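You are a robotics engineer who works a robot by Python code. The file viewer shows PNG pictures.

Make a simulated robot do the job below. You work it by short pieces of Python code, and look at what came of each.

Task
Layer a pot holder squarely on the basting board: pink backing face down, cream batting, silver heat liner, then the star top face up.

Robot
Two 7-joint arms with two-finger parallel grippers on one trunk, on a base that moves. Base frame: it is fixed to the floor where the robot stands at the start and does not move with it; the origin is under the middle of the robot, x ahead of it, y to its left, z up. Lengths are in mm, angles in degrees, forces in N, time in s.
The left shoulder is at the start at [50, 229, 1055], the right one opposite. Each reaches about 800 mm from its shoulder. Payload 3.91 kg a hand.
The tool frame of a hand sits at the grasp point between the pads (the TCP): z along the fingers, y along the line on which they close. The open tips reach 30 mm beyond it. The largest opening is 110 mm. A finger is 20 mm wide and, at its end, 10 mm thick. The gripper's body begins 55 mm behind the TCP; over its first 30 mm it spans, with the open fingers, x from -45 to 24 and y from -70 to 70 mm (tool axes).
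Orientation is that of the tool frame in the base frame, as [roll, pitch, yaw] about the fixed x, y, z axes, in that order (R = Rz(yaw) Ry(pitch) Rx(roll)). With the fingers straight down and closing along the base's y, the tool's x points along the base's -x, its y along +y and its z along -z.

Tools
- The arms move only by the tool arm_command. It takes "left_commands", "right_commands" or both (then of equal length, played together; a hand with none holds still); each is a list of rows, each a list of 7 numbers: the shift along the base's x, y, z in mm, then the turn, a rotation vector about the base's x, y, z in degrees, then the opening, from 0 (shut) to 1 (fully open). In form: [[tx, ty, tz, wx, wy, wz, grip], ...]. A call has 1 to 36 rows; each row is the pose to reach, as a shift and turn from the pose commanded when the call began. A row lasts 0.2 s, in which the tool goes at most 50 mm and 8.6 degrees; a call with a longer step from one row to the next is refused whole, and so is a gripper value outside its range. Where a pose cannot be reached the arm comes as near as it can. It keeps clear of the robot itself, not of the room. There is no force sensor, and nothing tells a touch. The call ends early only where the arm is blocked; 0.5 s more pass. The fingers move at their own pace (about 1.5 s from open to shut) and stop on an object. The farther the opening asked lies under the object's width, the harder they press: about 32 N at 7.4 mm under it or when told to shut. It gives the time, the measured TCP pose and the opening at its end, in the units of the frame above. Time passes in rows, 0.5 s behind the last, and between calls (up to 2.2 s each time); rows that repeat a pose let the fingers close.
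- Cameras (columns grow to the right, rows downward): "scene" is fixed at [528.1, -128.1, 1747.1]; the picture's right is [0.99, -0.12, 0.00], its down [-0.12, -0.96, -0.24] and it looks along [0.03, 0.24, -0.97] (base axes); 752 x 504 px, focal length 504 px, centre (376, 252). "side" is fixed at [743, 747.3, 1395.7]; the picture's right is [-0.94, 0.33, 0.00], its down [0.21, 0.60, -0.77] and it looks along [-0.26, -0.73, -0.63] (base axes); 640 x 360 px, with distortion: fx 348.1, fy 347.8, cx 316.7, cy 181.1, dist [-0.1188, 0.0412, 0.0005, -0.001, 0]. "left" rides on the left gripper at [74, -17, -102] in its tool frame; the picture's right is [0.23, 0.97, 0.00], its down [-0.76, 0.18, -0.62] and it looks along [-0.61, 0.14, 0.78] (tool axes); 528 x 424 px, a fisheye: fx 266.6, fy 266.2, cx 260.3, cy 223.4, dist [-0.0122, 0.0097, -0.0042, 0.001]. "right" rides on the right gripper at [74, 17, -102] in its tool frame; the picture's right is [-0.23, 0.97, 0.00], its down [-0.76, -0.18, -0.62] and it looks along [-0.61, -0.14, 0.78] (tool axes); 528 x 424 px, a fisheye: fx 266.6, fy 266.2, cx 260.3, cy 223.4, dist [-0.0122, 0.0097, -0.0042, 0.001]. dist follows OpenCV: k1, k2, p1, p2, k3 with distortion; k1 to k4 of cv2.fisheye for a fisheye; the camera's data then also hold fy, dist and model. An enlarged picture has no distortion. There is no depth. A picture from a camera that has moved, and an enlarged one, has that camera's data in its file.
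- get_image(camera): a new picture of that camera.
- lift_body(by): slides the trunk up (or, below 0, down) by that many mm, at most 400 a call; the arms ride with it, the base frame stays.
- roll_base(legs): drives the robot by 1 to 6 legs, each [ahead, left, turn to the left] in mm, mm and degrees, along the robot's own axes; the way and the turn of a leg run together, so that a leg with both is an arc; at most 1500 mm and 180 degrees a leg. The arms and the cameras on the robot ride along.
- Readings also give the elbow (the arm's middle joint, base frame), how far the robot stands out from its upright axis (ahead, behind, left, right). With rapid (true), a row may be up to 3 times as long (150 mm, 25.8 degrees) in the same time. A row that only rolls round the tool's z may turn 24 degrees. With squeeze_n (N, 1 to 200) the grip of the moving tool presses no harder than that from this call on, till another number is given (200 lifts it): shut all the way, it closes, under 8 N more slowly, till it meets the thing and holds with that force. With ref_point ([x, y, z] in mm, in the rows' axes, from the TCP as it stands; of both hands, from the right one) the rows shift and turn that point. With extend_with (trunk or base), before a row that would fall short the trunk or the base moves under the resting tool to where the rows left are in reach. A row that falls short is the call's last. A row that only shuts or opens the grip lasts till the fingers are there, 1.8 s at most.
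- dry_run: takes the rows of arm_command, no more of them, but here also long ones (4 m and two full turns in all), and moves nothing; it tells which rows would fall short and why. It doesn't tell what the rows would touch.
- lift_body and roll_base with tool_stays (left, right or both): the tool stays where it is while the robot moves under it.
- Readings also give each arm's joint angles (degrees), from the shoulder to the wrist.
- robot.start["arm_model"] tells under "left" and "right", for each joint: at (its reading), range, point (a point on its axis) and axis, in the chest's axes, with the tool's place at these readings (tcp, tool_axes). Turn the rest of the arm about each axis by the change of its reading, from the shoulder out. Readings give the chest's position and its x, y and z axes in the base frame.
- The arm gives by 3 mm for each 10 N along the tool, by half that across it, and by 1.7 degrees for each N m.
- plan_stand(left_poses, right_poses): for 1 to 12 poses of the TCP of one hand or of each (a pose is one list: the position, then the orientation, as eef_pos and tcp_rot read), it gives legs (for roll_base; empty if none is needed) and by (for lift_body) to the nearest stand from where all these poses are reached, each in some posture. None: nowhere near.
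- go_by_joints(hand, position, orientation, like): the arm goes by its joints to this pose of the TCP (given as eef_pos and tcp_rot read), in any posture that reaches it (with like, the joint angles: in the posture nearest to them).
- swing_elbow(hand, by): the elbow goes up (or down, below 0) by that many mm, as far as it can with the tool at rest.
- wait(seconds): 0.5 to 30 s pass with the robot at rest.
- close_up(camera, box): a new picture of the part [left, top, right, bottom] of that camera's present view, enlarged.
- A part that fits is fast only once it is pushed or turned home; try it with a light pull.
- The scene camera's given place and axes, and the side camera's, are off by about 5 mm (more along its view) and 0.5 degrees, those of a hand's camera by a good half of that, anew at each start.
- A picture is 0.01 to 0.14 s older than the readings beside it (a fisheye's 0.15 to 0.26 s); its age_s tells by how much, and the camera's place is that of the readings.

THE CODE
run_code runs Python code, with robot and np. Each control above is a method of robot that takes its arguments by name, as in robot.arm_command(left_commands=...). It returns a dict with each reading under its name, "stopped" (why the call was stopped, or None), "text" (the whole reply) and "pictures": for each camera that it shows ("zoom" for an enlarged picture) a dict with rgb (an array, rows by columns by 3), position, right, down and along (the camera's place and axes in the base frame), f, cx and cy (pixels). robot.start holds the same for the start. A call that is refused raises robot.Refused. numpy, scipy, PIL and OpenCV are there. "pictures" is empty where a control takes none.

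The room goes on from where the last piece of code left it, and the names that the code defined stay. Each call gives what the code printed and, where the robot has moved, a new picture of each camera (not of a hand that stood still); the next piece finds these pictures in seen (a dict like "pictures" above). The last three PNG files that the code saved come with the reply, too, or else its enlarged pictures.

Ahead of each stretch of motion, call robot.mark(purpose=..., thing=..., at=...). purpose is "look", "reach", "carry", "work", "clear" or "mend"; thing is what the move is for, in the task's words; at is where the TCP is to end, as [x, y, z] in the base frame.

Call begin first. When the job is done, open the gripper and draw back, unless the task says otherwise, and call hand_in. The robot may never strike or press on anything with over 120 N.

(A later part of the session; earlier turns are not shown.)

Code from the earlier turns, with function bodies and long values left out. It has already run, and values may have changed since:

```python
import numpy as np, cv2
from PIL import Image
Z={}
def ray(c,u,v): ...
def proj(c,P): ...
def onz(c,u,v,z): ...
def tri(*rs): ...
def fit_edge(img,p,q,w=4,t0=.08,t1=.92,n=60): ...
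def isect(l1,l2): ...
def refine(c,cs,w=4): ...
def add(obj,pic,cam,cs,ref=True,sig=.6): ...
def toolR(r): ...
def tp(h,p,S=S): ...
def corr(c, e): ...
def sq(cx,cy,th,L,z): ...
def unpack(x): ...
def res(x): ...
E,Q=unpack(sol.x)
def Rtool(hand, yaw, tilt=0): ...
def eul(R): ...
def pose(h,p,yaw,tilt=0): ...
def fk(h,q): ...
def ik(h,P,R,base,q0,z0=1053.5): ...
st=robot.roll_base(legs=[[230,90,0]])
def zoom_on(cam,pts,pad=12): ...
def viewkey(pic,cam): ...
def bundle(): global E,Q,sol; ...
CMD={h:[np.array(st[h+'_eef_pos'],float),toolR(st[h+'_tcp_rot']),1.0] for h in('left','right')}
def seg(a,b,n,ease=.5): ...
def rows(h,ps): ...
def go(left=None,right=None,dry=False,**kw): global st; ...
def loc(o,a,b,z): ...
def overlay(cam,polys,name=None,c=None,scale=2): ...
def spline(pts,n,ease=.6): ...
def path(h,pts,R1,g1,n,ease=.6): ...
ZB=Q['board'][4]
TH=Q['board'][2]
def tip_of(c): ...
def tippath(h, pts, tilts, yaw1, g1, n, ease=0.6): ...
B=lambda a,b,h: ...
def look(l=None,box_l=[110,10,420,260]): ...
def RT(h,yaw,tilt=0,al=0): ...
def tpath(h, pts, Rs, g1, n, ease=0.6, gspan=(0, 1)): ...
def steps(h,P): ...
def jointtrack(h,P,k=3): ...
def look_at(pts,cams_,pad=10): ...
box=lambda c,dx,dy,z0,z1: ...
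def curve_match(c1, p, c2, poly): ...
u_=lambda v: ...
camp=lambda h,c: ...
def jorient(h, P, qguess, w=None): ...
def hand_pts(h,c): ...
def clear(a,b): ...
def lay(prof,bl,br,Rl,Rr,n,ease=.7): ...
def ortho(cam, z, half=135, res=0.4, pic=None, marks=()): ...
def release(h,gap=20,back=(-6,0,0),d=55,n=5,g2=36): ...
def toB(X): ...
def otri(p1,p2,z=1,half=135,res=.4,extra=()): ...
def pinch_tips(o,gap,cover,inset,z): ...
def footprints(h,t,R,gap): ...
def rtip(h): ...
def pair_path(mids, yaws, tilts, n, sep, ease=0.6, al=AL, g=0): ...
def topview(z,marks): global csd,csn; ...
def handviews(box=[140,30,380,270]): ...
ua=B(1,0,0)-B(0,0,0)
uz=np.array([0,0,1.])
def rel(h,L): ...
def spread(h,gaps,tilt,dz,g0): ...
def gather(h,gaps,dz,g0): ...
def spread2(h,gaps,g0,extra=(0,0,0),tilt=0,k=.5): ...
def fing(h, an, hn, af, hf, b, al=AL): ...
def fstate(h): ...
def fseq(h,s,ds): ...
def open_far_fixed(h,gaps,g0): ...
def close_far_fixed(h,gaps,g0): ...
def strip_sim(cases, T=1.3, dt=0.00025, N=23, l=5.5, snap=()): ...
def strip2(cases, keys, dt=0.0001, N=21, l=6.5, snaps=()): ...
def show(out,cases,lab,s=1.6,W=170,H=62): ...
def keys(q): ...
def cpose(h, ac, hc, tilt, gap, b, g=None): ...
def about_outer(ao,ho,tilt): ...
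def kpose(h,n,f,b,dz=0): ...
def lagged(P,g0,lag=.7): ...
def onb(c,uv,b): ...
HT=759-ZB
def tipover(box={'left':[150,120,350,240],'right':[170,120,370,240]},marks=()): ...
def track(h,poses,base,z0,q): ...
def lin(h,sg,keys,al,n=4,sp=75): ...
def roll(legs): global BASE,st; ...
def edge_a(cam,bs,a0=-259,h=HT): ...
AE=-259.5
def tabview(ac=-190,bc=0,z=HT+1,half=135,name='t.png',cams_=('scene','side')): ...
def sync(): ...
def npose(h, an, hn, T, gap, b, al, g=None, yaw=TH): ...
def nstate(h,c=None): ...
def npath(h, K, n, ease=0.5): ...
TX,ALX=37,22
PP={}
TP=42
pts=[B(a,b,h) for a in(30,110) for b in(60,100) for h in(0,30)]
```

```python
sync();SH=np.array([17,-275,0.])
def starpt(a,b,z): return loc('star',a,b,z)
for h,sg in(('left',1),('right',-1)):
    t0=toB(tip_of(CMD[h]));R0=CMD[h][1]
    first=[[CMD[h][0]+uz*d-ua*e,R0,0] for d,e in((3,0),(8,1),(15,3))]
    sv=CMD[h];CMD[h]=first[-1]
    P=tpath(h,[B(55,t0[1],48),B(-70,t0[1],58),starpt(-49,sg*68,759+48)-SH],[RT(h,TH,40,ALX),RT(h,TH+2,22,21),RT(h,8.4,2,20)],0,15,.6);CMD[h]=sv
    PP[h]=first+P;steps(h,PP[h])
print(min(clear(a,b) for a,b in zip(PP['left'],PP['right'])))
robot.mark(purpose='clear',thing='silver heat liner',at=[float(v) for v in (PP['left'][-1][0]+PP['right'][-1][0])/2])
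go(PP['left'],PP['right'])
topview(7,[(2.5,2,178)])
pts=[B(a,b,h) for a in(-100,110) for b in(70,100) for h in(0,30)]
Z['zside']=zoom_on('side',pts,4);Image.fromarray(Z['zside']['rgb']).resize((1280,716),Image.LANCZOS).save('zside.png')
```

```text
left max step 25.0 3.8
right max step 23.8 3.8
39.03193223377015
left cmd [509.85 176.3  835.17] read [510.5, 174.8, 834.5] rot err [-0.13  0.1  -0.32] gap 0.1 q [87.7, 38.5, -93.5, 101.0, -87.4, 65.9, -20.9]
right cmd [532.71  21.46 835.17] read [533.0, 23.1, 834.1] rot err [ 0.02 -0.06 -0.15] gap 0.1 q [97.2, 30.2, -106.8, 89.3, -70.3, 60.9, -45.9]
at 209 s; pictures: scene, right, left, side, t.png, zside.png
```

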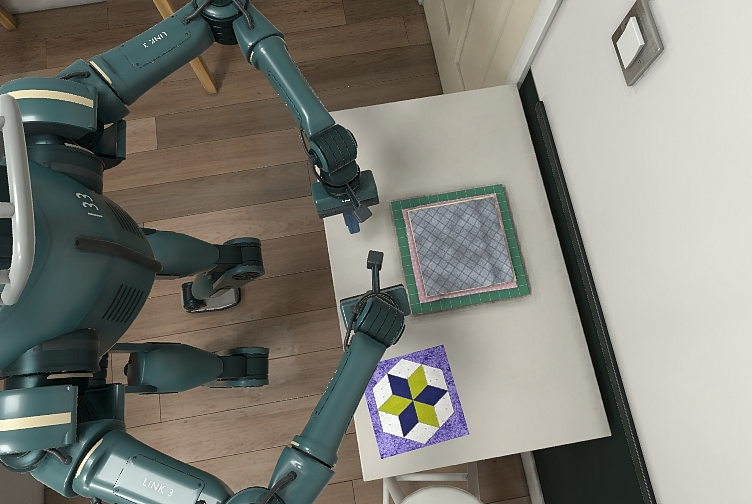

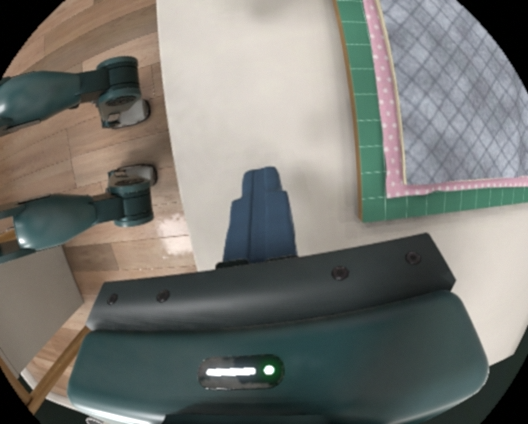

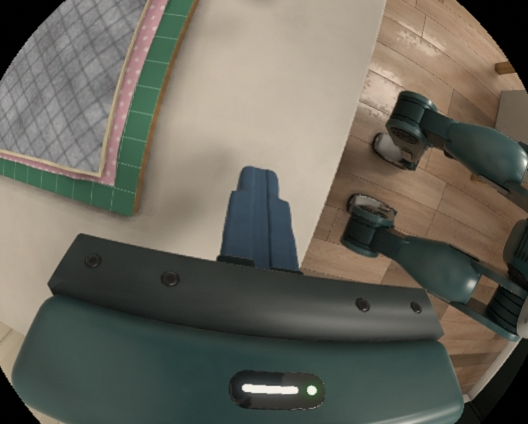

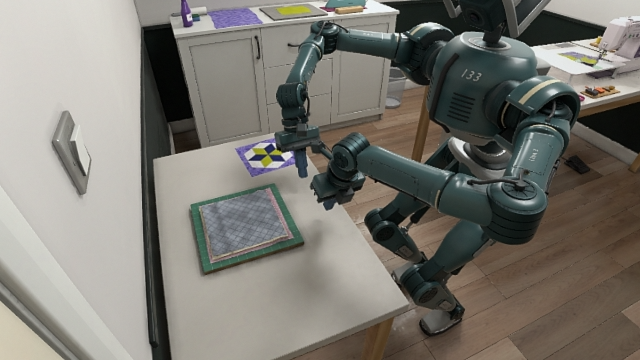

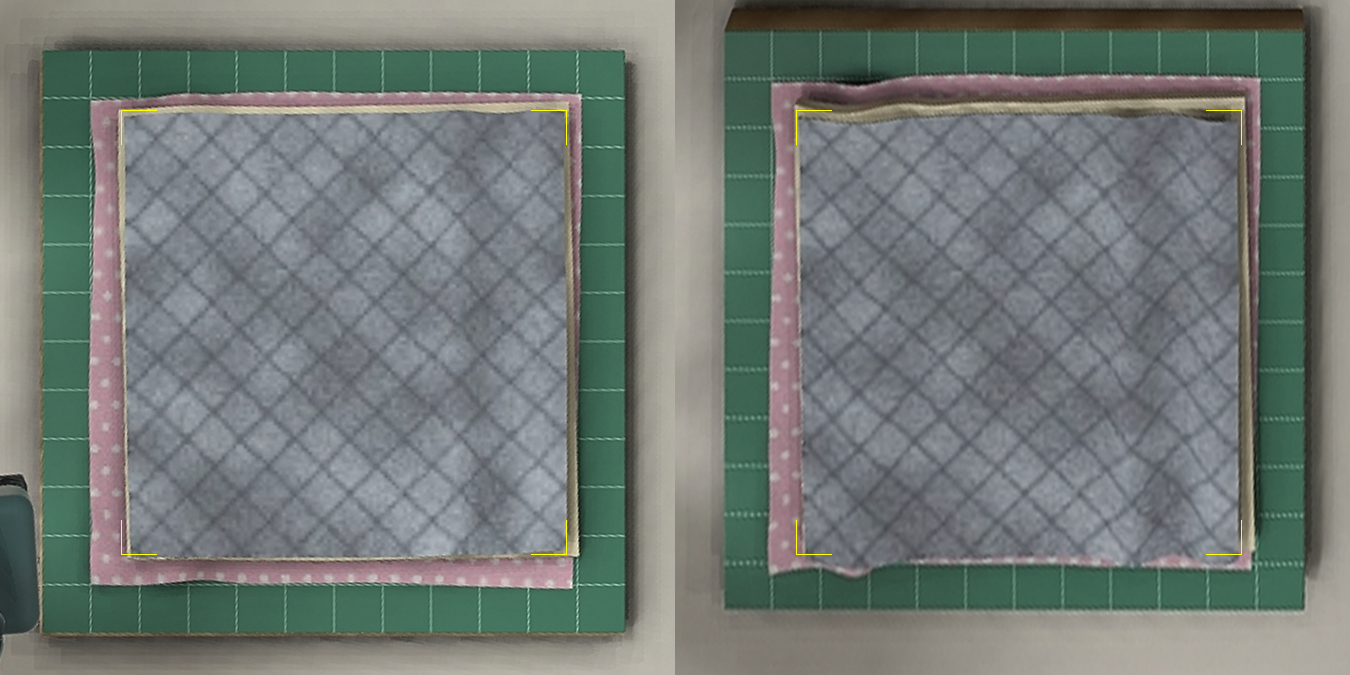

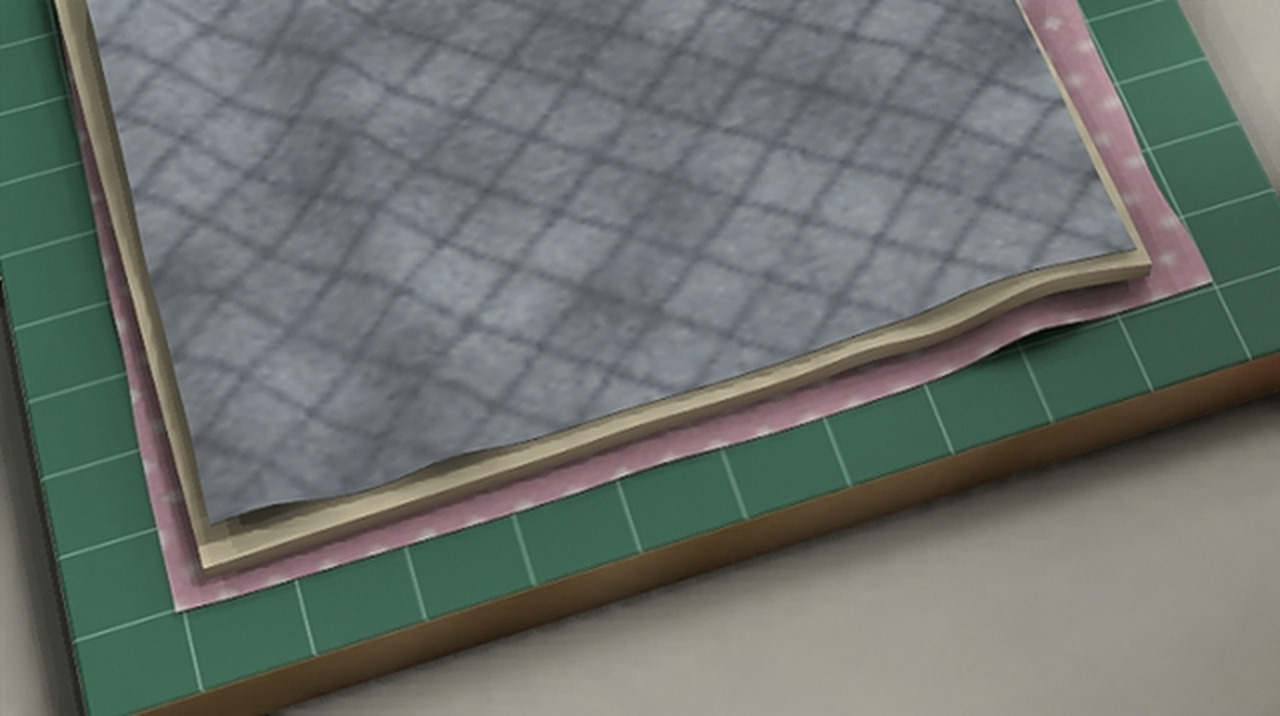

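```python
sync()
robot.mark(purpose='reach',thing='star top',at=[float(v) for v in starpt(-49,0,759+76)])
roll([[17,-275,0]])
for h,sg in(('left',1),('right',-1)): print(h,rtip(h),starpt(-49,sg*68,807))
def starview(name='t2.png'):
    ims=[]
    for h in('left','right'):
        z=robot.close_up(camera=h,box=[100,0,420,300])['pictures']['zoom'];Z['z'+h]=z;ims.append(z['rgb'])
    Image.fromarray(np.hstack(ims)).save(name)
overl=[]
for h in('left','right'):
    z=robot.close_up(camera=h,box=[100,0,420,300])['pictures']['zoom'];c=corr(z,E[h]);im=z['rgb'].copy()
    cv2.polylines(im,[np.array([proj(c,starpt(a,b,759.8)) for a,b in[(-85,-85),(-85,85),(85,85),(85,-85)]]).round().astype(np.int32)],True,(255,0,0),1);overl.append(im)
Image.fromarray(np.hstack(overl)).save('t2.png')
```

```text
left [ 526.6  -103.44  834.5 ] [529.6, -99.0, 833.8] 0.1
right [ 549.63 -255.06  834.1 ] [552.8, -254.0, 833.5] 0.1
[  52.3 -188.9    0.1] [  54.6 -186.4 1047.6] None
left [ 531.98 -109.08  805.64] [ 529.33 -108.71  807.  ]
right [ 552.32 -243.69  805.33] [ 549.19 -243.25  807.  ]
at 212 s; pictures: scene, right, left, side, t2.png
```

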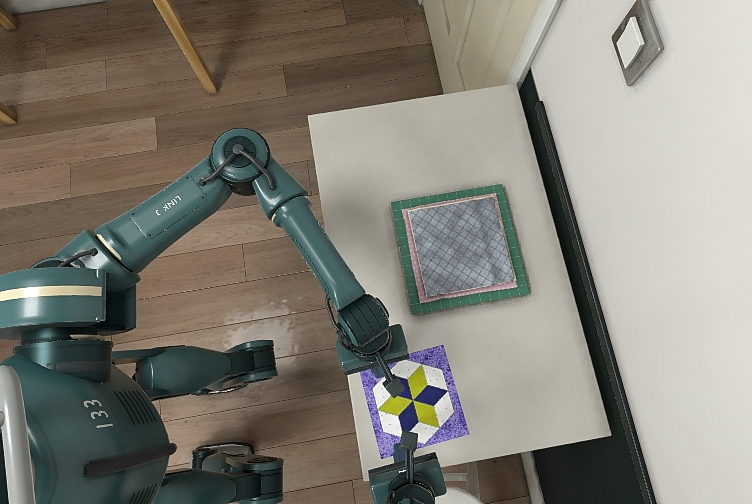

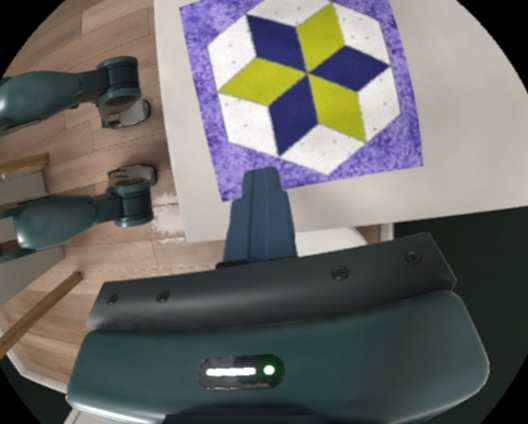

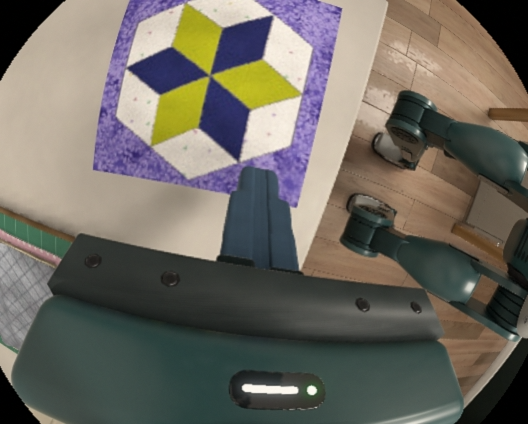

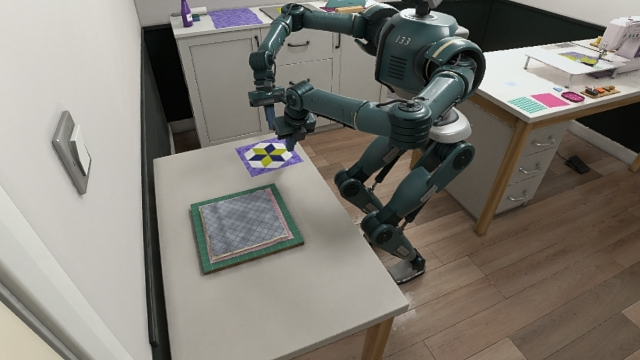

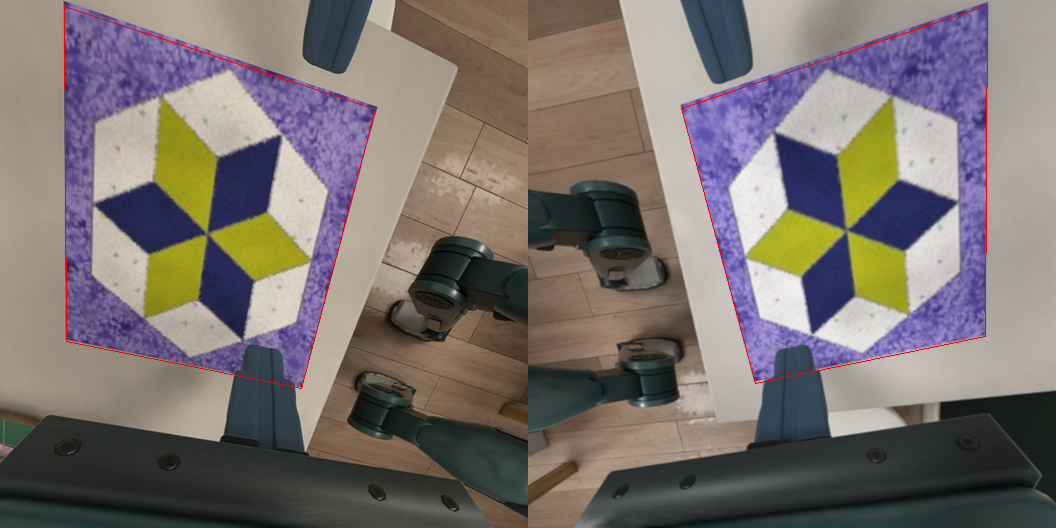

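```python
for cam in('scene','left','right'): print(cam,edge_a(cam,[-340,-275,-210]))
sync();BS=-275.
for h,sg in(('left',1),('right',-1)):
    PP[h]=tpath(h,[starpt(-49,sg*68,762)],RT(h,8.4,0,20),0,7,.9)
robot.mark(purpose='reach',thing='star top',at=[float(v) for v in starpt(-49,0,790)])
go(PP['left'],PP['right'])
zs={h:rtip(h) for h in PP};print(zs)
if all(zs[h][2]<764.6 for h in zs):
    sep=136
    PL,PR=pair_path([B(AE-10.5+36,BS,762-ZB)],[TH],[0,0],9,sep,ease=.8,al=20)
    robot.mark(purpose='work',thing='star top',at=[float(v) for v in (PL[-1][0]+PR[-1][0])/2])
    go(PL,PR)
    tabview(ac=-200,bc=BS,half=110)
    handviews([100,0,420,300])
```

```text
scene [-260.3 -260.1 -260.2]
left [-260.5 -260.2 -259.8]
right [-259.8 -259.8 -259.6]
left cmd [527.83 -98.56 790.19] read [527.5, -100.7, 793.1] rot err [-0.17 -0.21 -0.33] gap 0.1 q [83.2, 37.5, -95.1, 98.5, -89.2, 62.8, -22.6]
right cmd [ 550.68 -253.4   790.19] read [551.0, -252.3, 794.0] rot err [ 0.06 -0.37 -0.04] gap 0.1 q [92.6, 28.8, -108.0, 86.6, -71.6, 58.8, -47.3]
{'left': array([ 529.05, -110.94,  764.95]), 'right': array([ 549.69, -242.12,  765.81])}
at 213 s; pictures: scene, right, left, side, 423_zoom.png, 424_zoom.png, 425_zoom.png
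```

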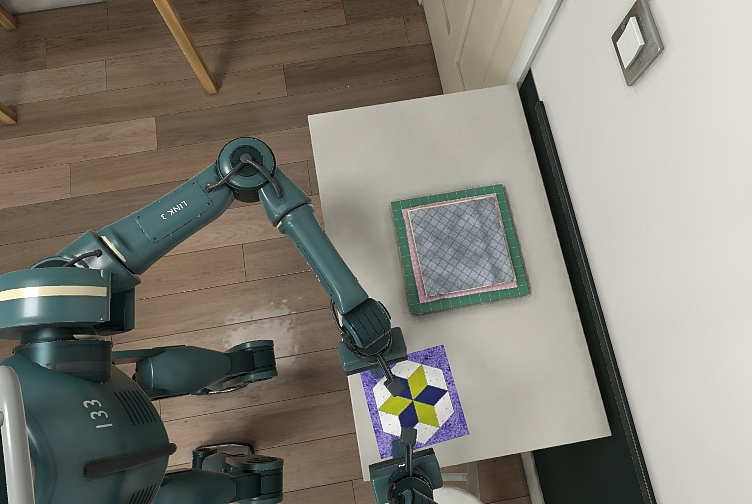

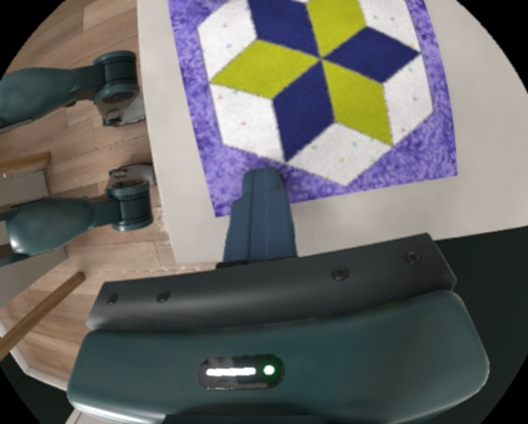

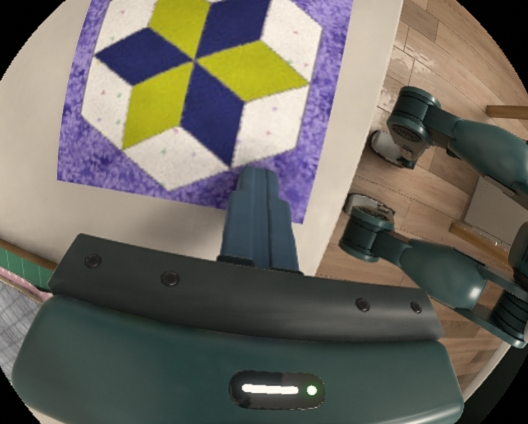

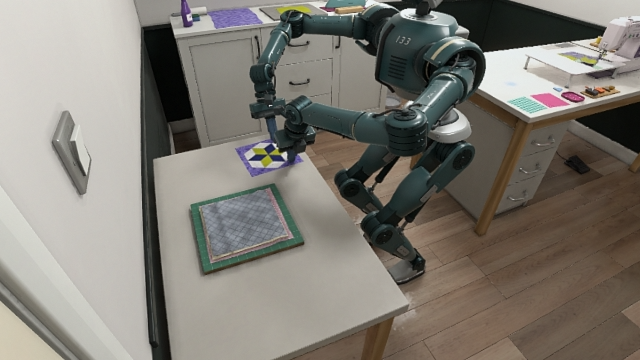

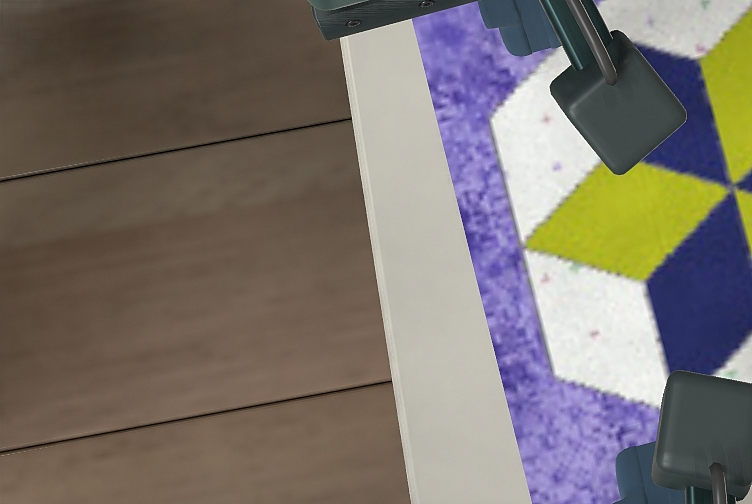

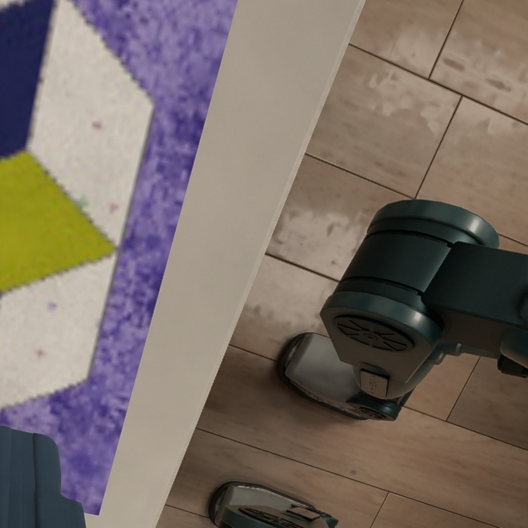

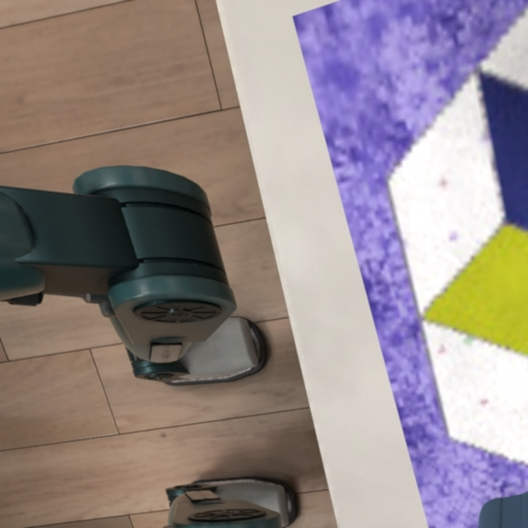

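```python
print(st['chest position'])
handviews([200,120,320,240])
pts=[starpt(a,b,z) for a in(-85,-10) for b in(-85,85) for z in(759,785)]
z=zoom_on('side',pts,3);Image.fromarray(z['rgb']).resize((1280,716),Image.LANCZOS).save('zside.png')
# camera heights from the star's known corners
for h,cs in(('left',[]),('right',[])):
    z=robot.close_up(camera=h,box=[40,0,480,300])['pictures']['zoom'];c=corr(z,E[h]);im=cv2.resize(z['rgb'],None,fx=2,fy=2,interpolation=cv2.INTER_CUBIC)
    cv2.polylines(im,[np.array([proj(c,starpt(a,b,759.8))*2 for a,b in[(-85,-85),(-85,85),(85,85),(85,-85)]]).round().astype(np.int32)],True,(255,0,0),1);Z['o'+h]=im[150:850]
Image.fromarray(np.hstack([Z['oleft'],Z['oright']])).save('t3.png')
```

```text
[54.1, -186.4, 1047.8]
at 213 s; pictures: t2.png, zside.png
```

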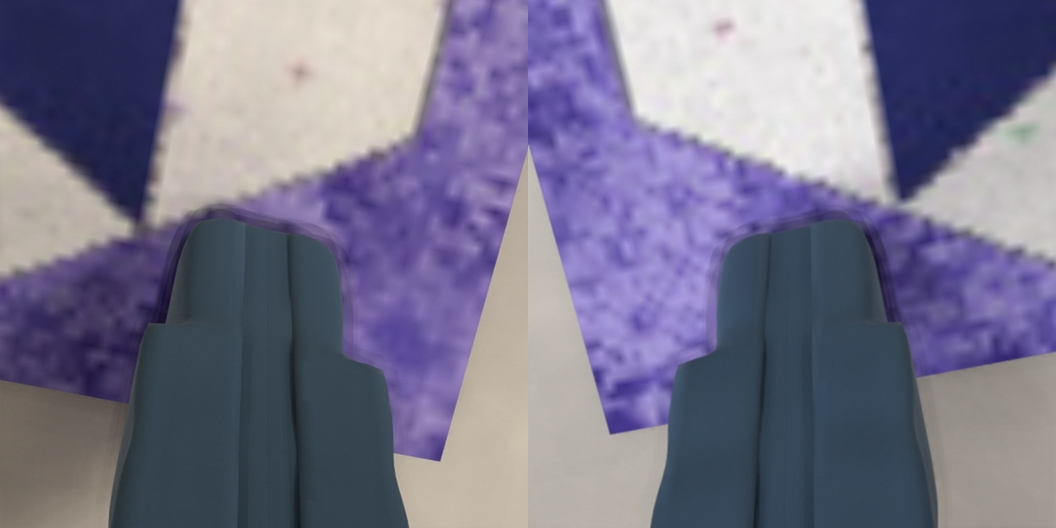

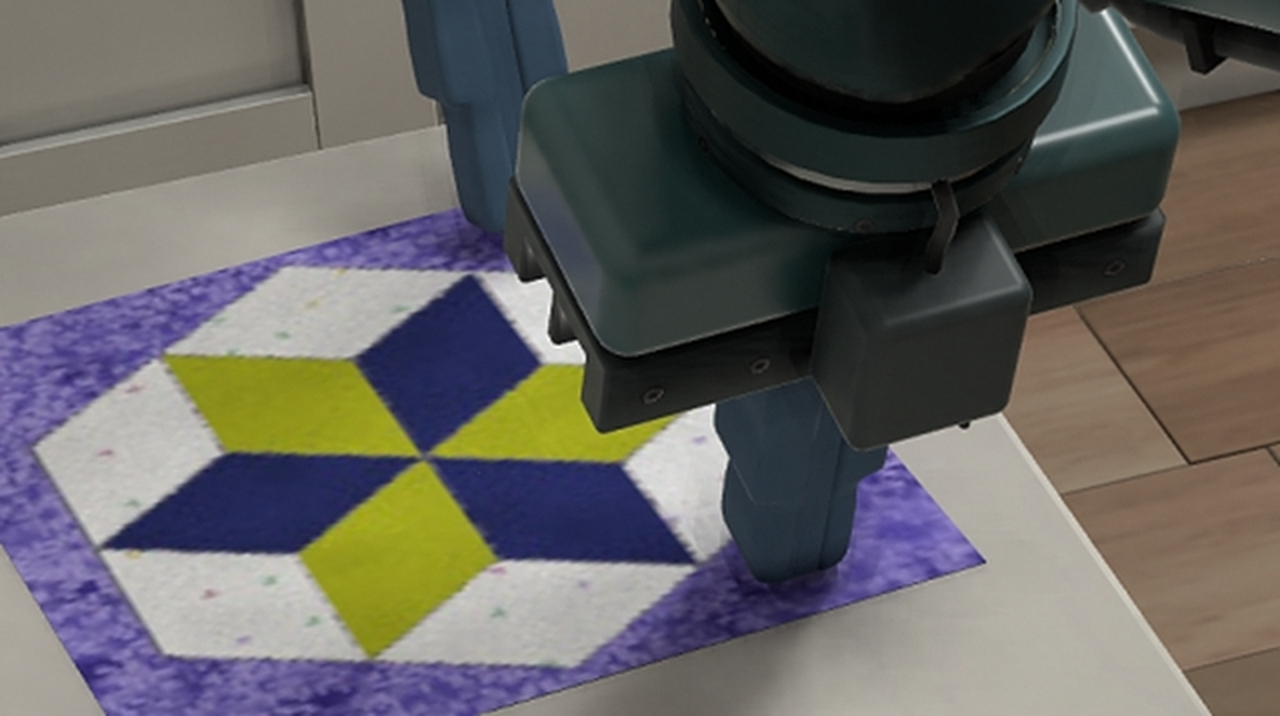

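```python
AE=-260.;sep=136
PL,PR=pair_path([B(AE-10.5+36,BS,761.6-ZB)],[TH],[0,0],9,sep,ease=.8,al=20)
robot.mark(purpose='work',thing='star top',at=[float(v) for v in (PL[-1][0]+PR[-1][0])/2])
go(PL,PR)
tabview(ac=-200,bc=BS,half=110)
handviews([100,0,420,300])
pts=[B(a,BS+b,HT+h) for a in(-285,-235) for b in(60,100) for h in(-20,15)]
Z['zside']=zoom_on('side',pts,3);Image.fromarray(Z['zside']['rgb']).resize((1280,716),Image.LANCZOS).save('zside.png')
```

```text
left cmd [493.92 -96.05 789.79] read [494.7, -98.9, 792.9] rot err [-0.39 -0.21 -0.33] gap 0.1 q [82.8, 40.5, -95.3, 105.2, -89.7, 63.1, -24.0]
right cmd [ 503.46 -252.28  789.79] read [504.2, -251.2, 793.5] rot err [ 0.11 -0.18 -0.26] gap 0.1 q [95.1, 33.2, -110.8, 100.4, -78.1, 53.9, -31.8]
at 216 s; pictures: scene, right, left, side, t.png, t2.png, zside.png
```

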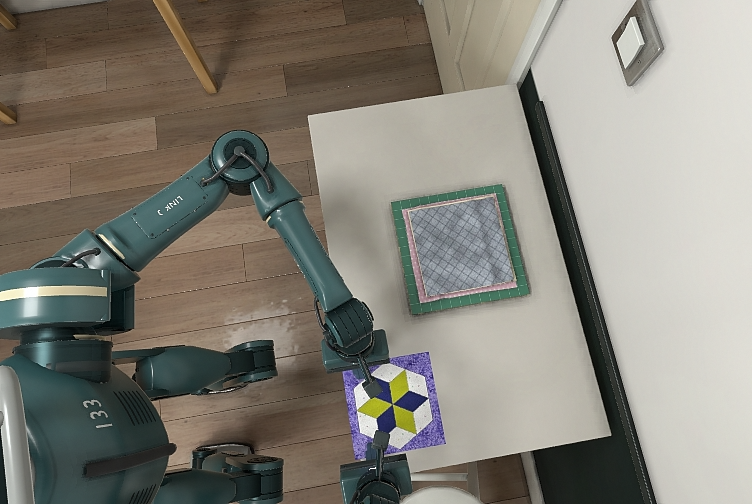

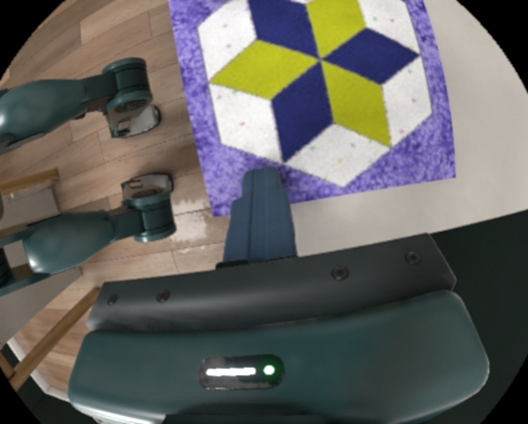

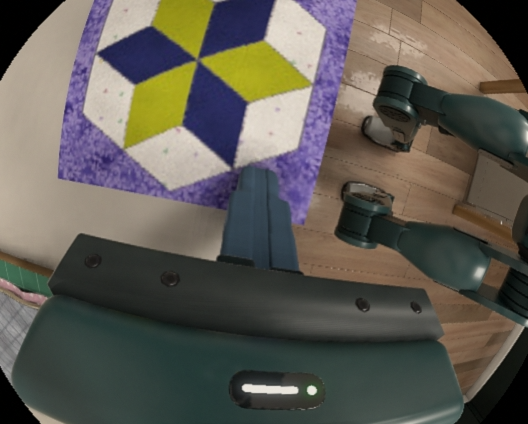

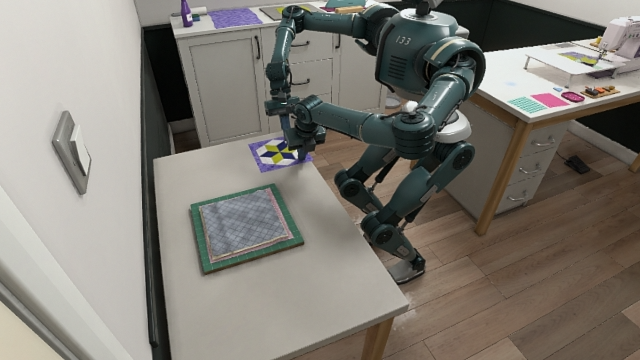

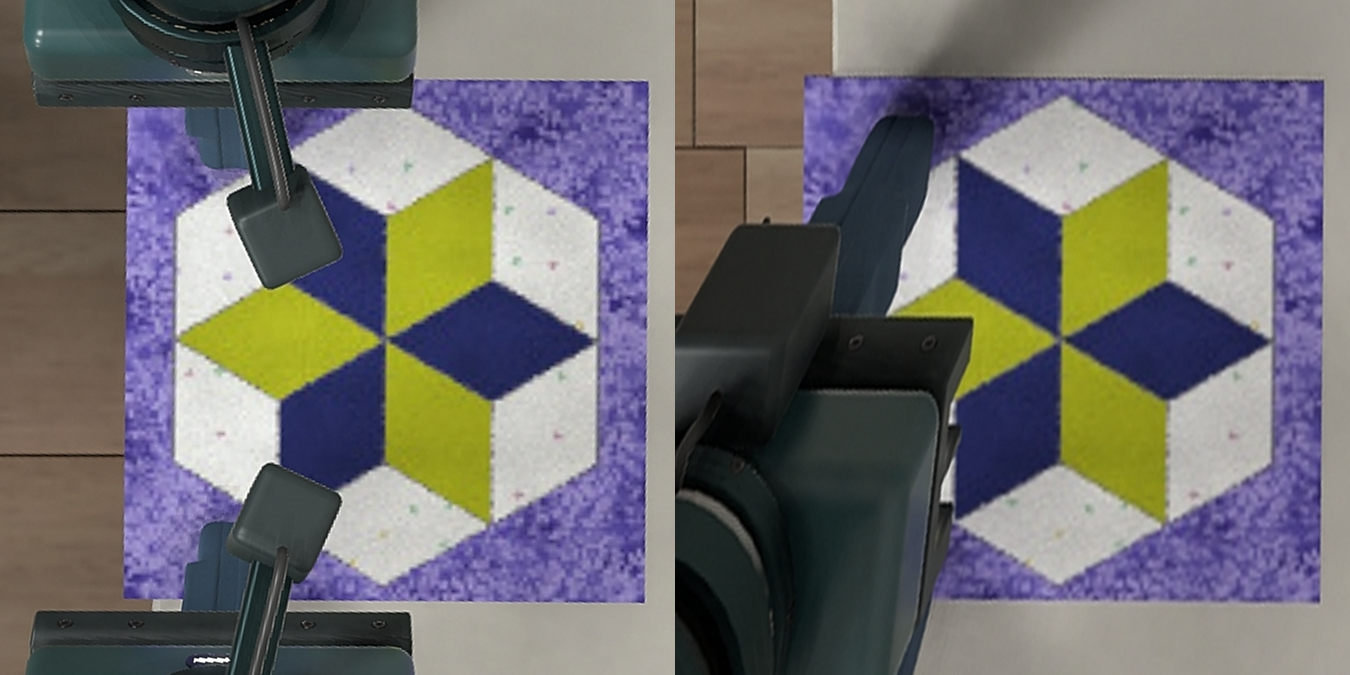

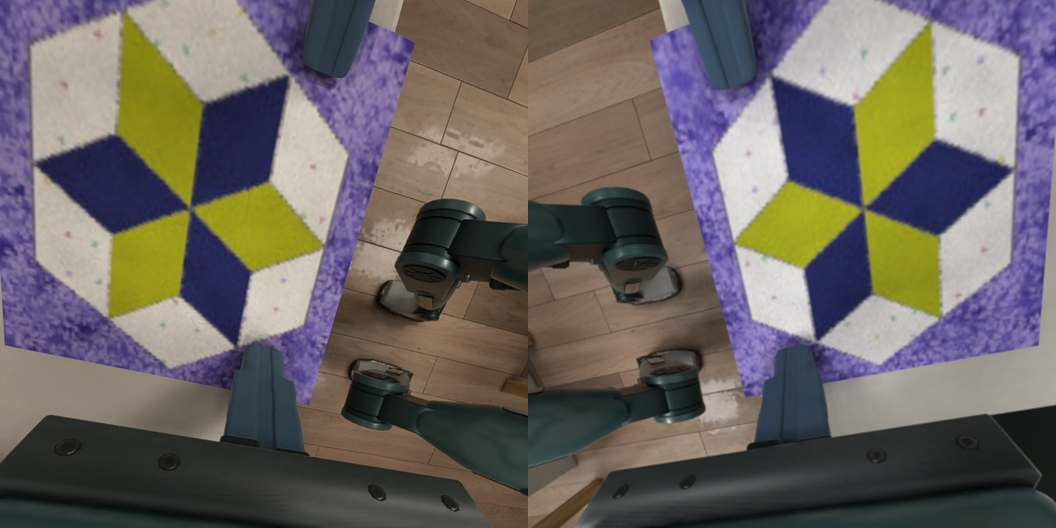

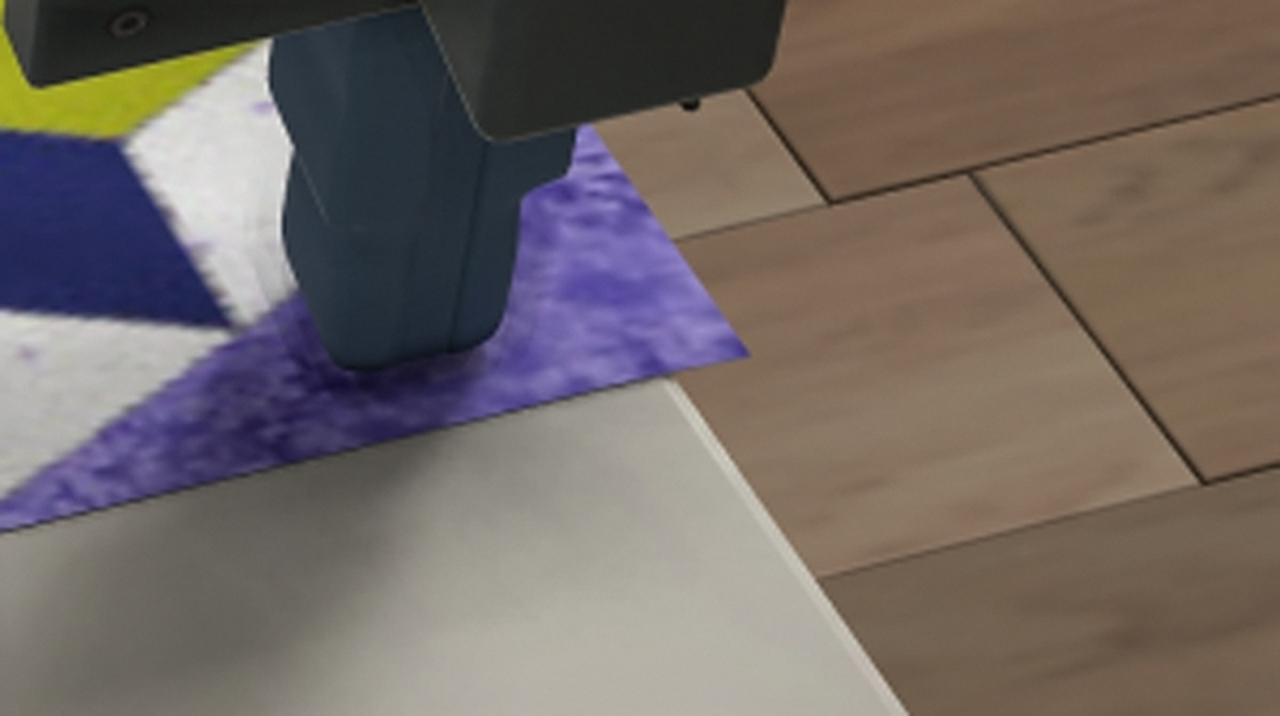

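```python
BS=-276.1
for h,sg in(('left',1),('right',-1)):
    first=rel(h,[(-1.5,0,0,None),(-3.5,0,0,None),(-4.5,0,.5,None),(-4.5,0,4,None),(-4.5,0,10,None)])
    n0=nstate(h,first[-1]);b0=n0[1]
    K=[(n0[0],n0[2],0,0,b0,20),(n0[0]-7,HT+24,5,10,b0+sg*1,20),(-272,HT+26,22,42,BS+sg*74,21),(-288,HT+7,35,60,BS+sg*76,ALX),(-282,HT-10,TX,60,BS+sg*76,ALX),(-271,HT-23,TX,60,BS+sg*76,ALX)]
    PP[h]=first+npath(h,K,14,.35);steps(h,PP[h]);jointtrack(h,PP[h],30)
print(min(clear(a,b) for a,b in zip(PP['left'],PP['right'])))
r=robot.dry_run(left_commands=rows('left',PP['left']),right_commands=rows('right',PP['right']))['text'];print(r)
if 'every row is in reach' in r:
    robot.mark(purpose='reach',thing='star top',at=[float(v) for v in (PP['left'][-1][0]+PP['right'][-1][0])/2])
    go(PP['left'],PP['right'])
    for h in PP: print(h,nstate(h),nstate(h,CMD[h]))
    tabview(ac=-200,bc=BS,half=110)
    handviews([150,60,390,300])
    pts=[B(a,BS+b,HT+h) for a in(-290,-235) for b in(60,100) for h in(-30,20)]
    Z['zside']=zoom_on('side',pts,3);Image.fromarray(Z['zside']['rgb']).resize((1280,716),Image.LANCZOS).save('zside.png')
```

```text
left max step 8.6 4.8
0 [492. -96. 790.] [ 83.  41. -96. 106. -90.  63. -23.] 0.0 [ 350.  231. 1021.]
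18 [464. -90. 776.] [  73.   49. -101.  131. -155.   59.    6.] 0.0 [311. 265. 986.]
right max step 8.7 4.8
0 [ 502. -252.  790.] [  95.   33. -111.  101.  -78.   54.  -32.] 0.0 [ 373. -570. 1070.]
18 [ 475. -264.  776.] [  85.   45. -114.  127. -152.   49.    8.] 0.0 [ 335. -622. 1027.]
39.031931780568705
every row is in reach
left cmd [464.21 -89.97 776.27] read [463.1, -92.1, 777.1] rot err [ 0.2  -0.04 -0.53] gap 59.7 q [74.9, 48.9, -103.6, 130.9, -154.5, 58.0, 6.8]
right cmd [ 474.85 -264.12  776.27] read [472.9, -262.1, 774.9] rot err [ 0.18  0.06 -0.36] gap 59.4 q [87.9, 43.6, -116.8, 127.4, -153.4, 48.5, 11.5]
left [-272.19 -201.95  -34.35] [-271.   -200.1   -35.23]
right [-272.54 -349.79  -36.37] [-271.   -352.1   -35.23]
at 220 s; pictures: scene, right, left, side, t.png, t2.png, zside.png
```

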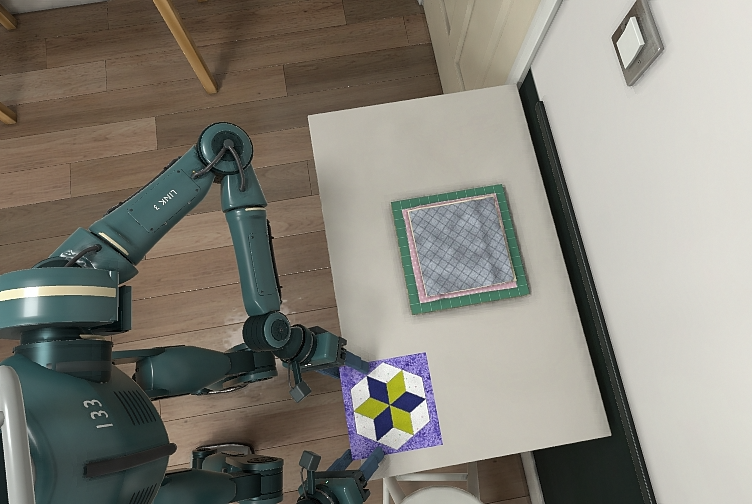

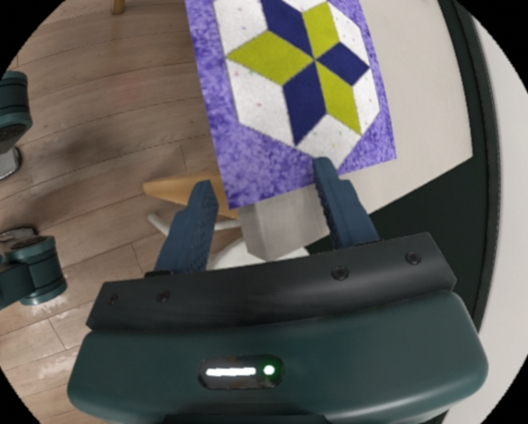

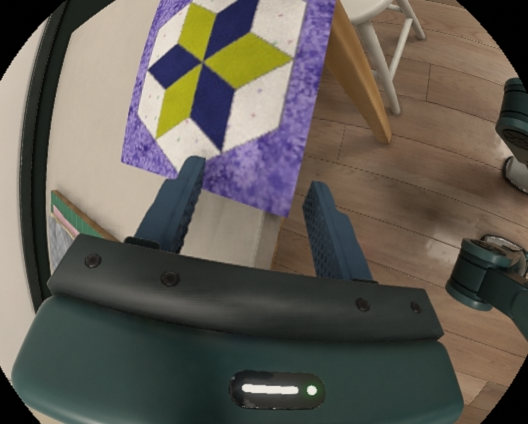

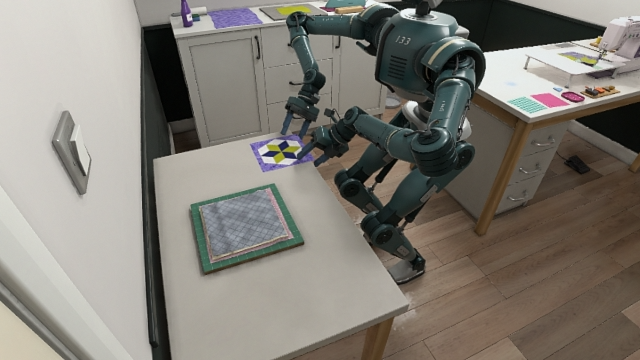

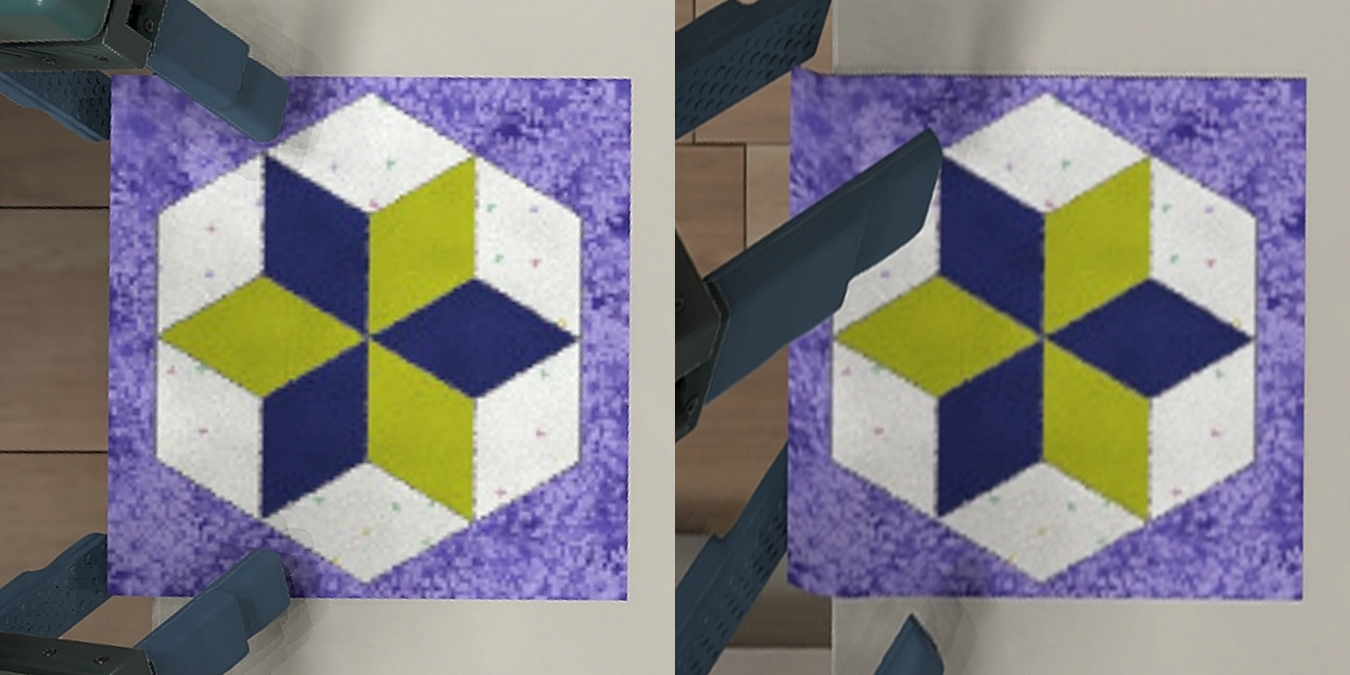

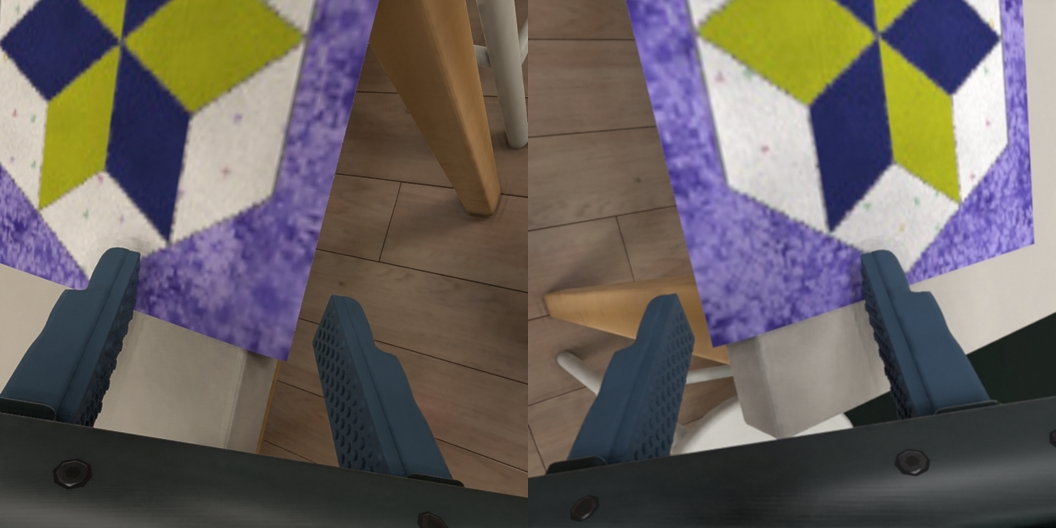

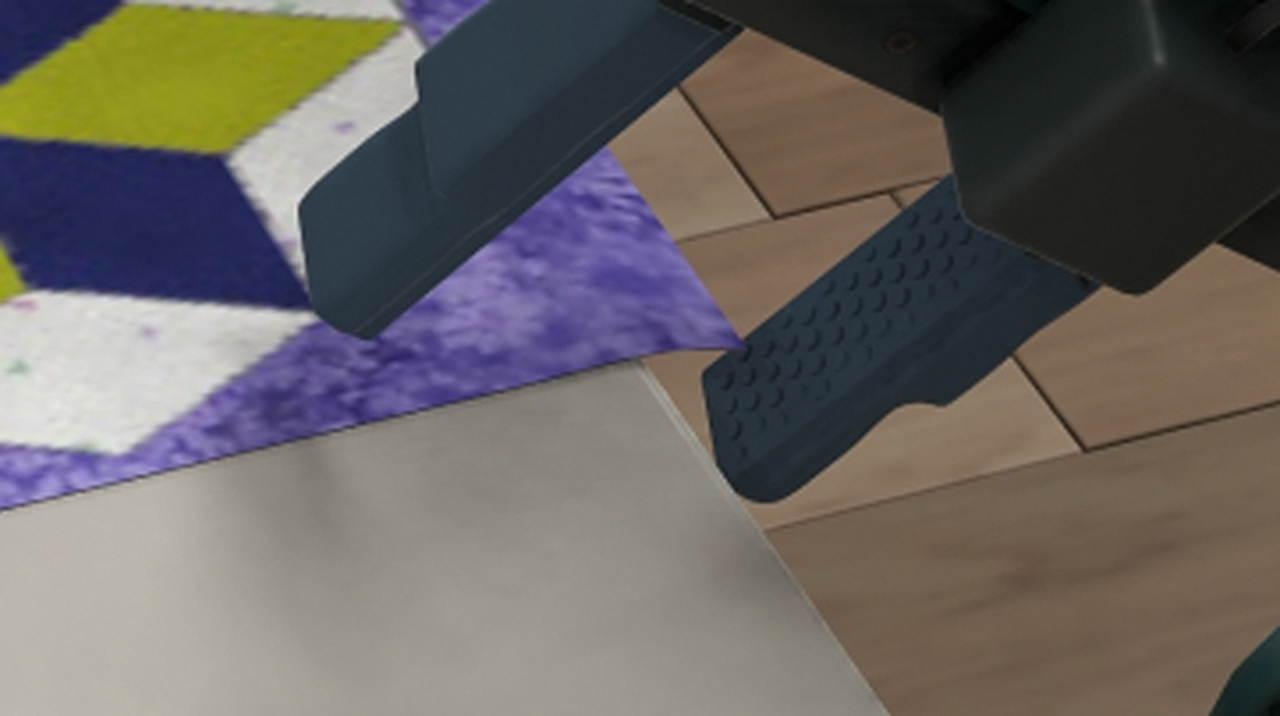

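```python
sync()
KN=[(-268.5,-19,53),(-267,-14,45),(-267.1,-9.6,37),(-266.3,-4.5,29),(-264.8,0,21),(-264,3.3,13),(-264,4.2,6),(-264,4.2,1)]
for h,sg in(('left',1),('right',-1)):
    P=[npose(h,a,HT+h_,TX,g,BS+sg*76,ALX) for a,h_,g in KN];P[-1][2]=0;PP[h]=lagged(P,60/110)
robot.mark(purpose='reach',thing='star top',at=[float(v) for v in (PP['left'][-1][0]+PP['right'][-1][0])/2])
go(PP['left'],PP['right'])
for h in PP: print(h,nstate(h),nstate(h,CMD[h]))
tabview(ac=-200,bc=BS,half=110)
handviews([170,80,350,260])
```

```text
left cmd [447.68 -90.98 785.72] read [447.8, -89.9, 787.5] rot err [-0.04 -0.28 -0.54] gap 1.7 q [74.9, 50.2, -103.1, 134.7, -155.0, 60.4, 7.6]
right cmd [ 458.32 -265.13  785.72] read [458.0, -266.6, 787.9] rot err [ 0.14 -0.15 -0.42] gap 1.7 q [89.1, 45.2, -117.0, 131.2, -153.5, 50.6, 12.3]
left [-264.09 -199.2    -6.36] [-263.6  -200.1    -7.73]
right [-264.54 -353.61   -5.98] [-263.6  -352.1    -7.73]
at 223 s; pictures: scene, right, left, side, t.png, t2.png
```

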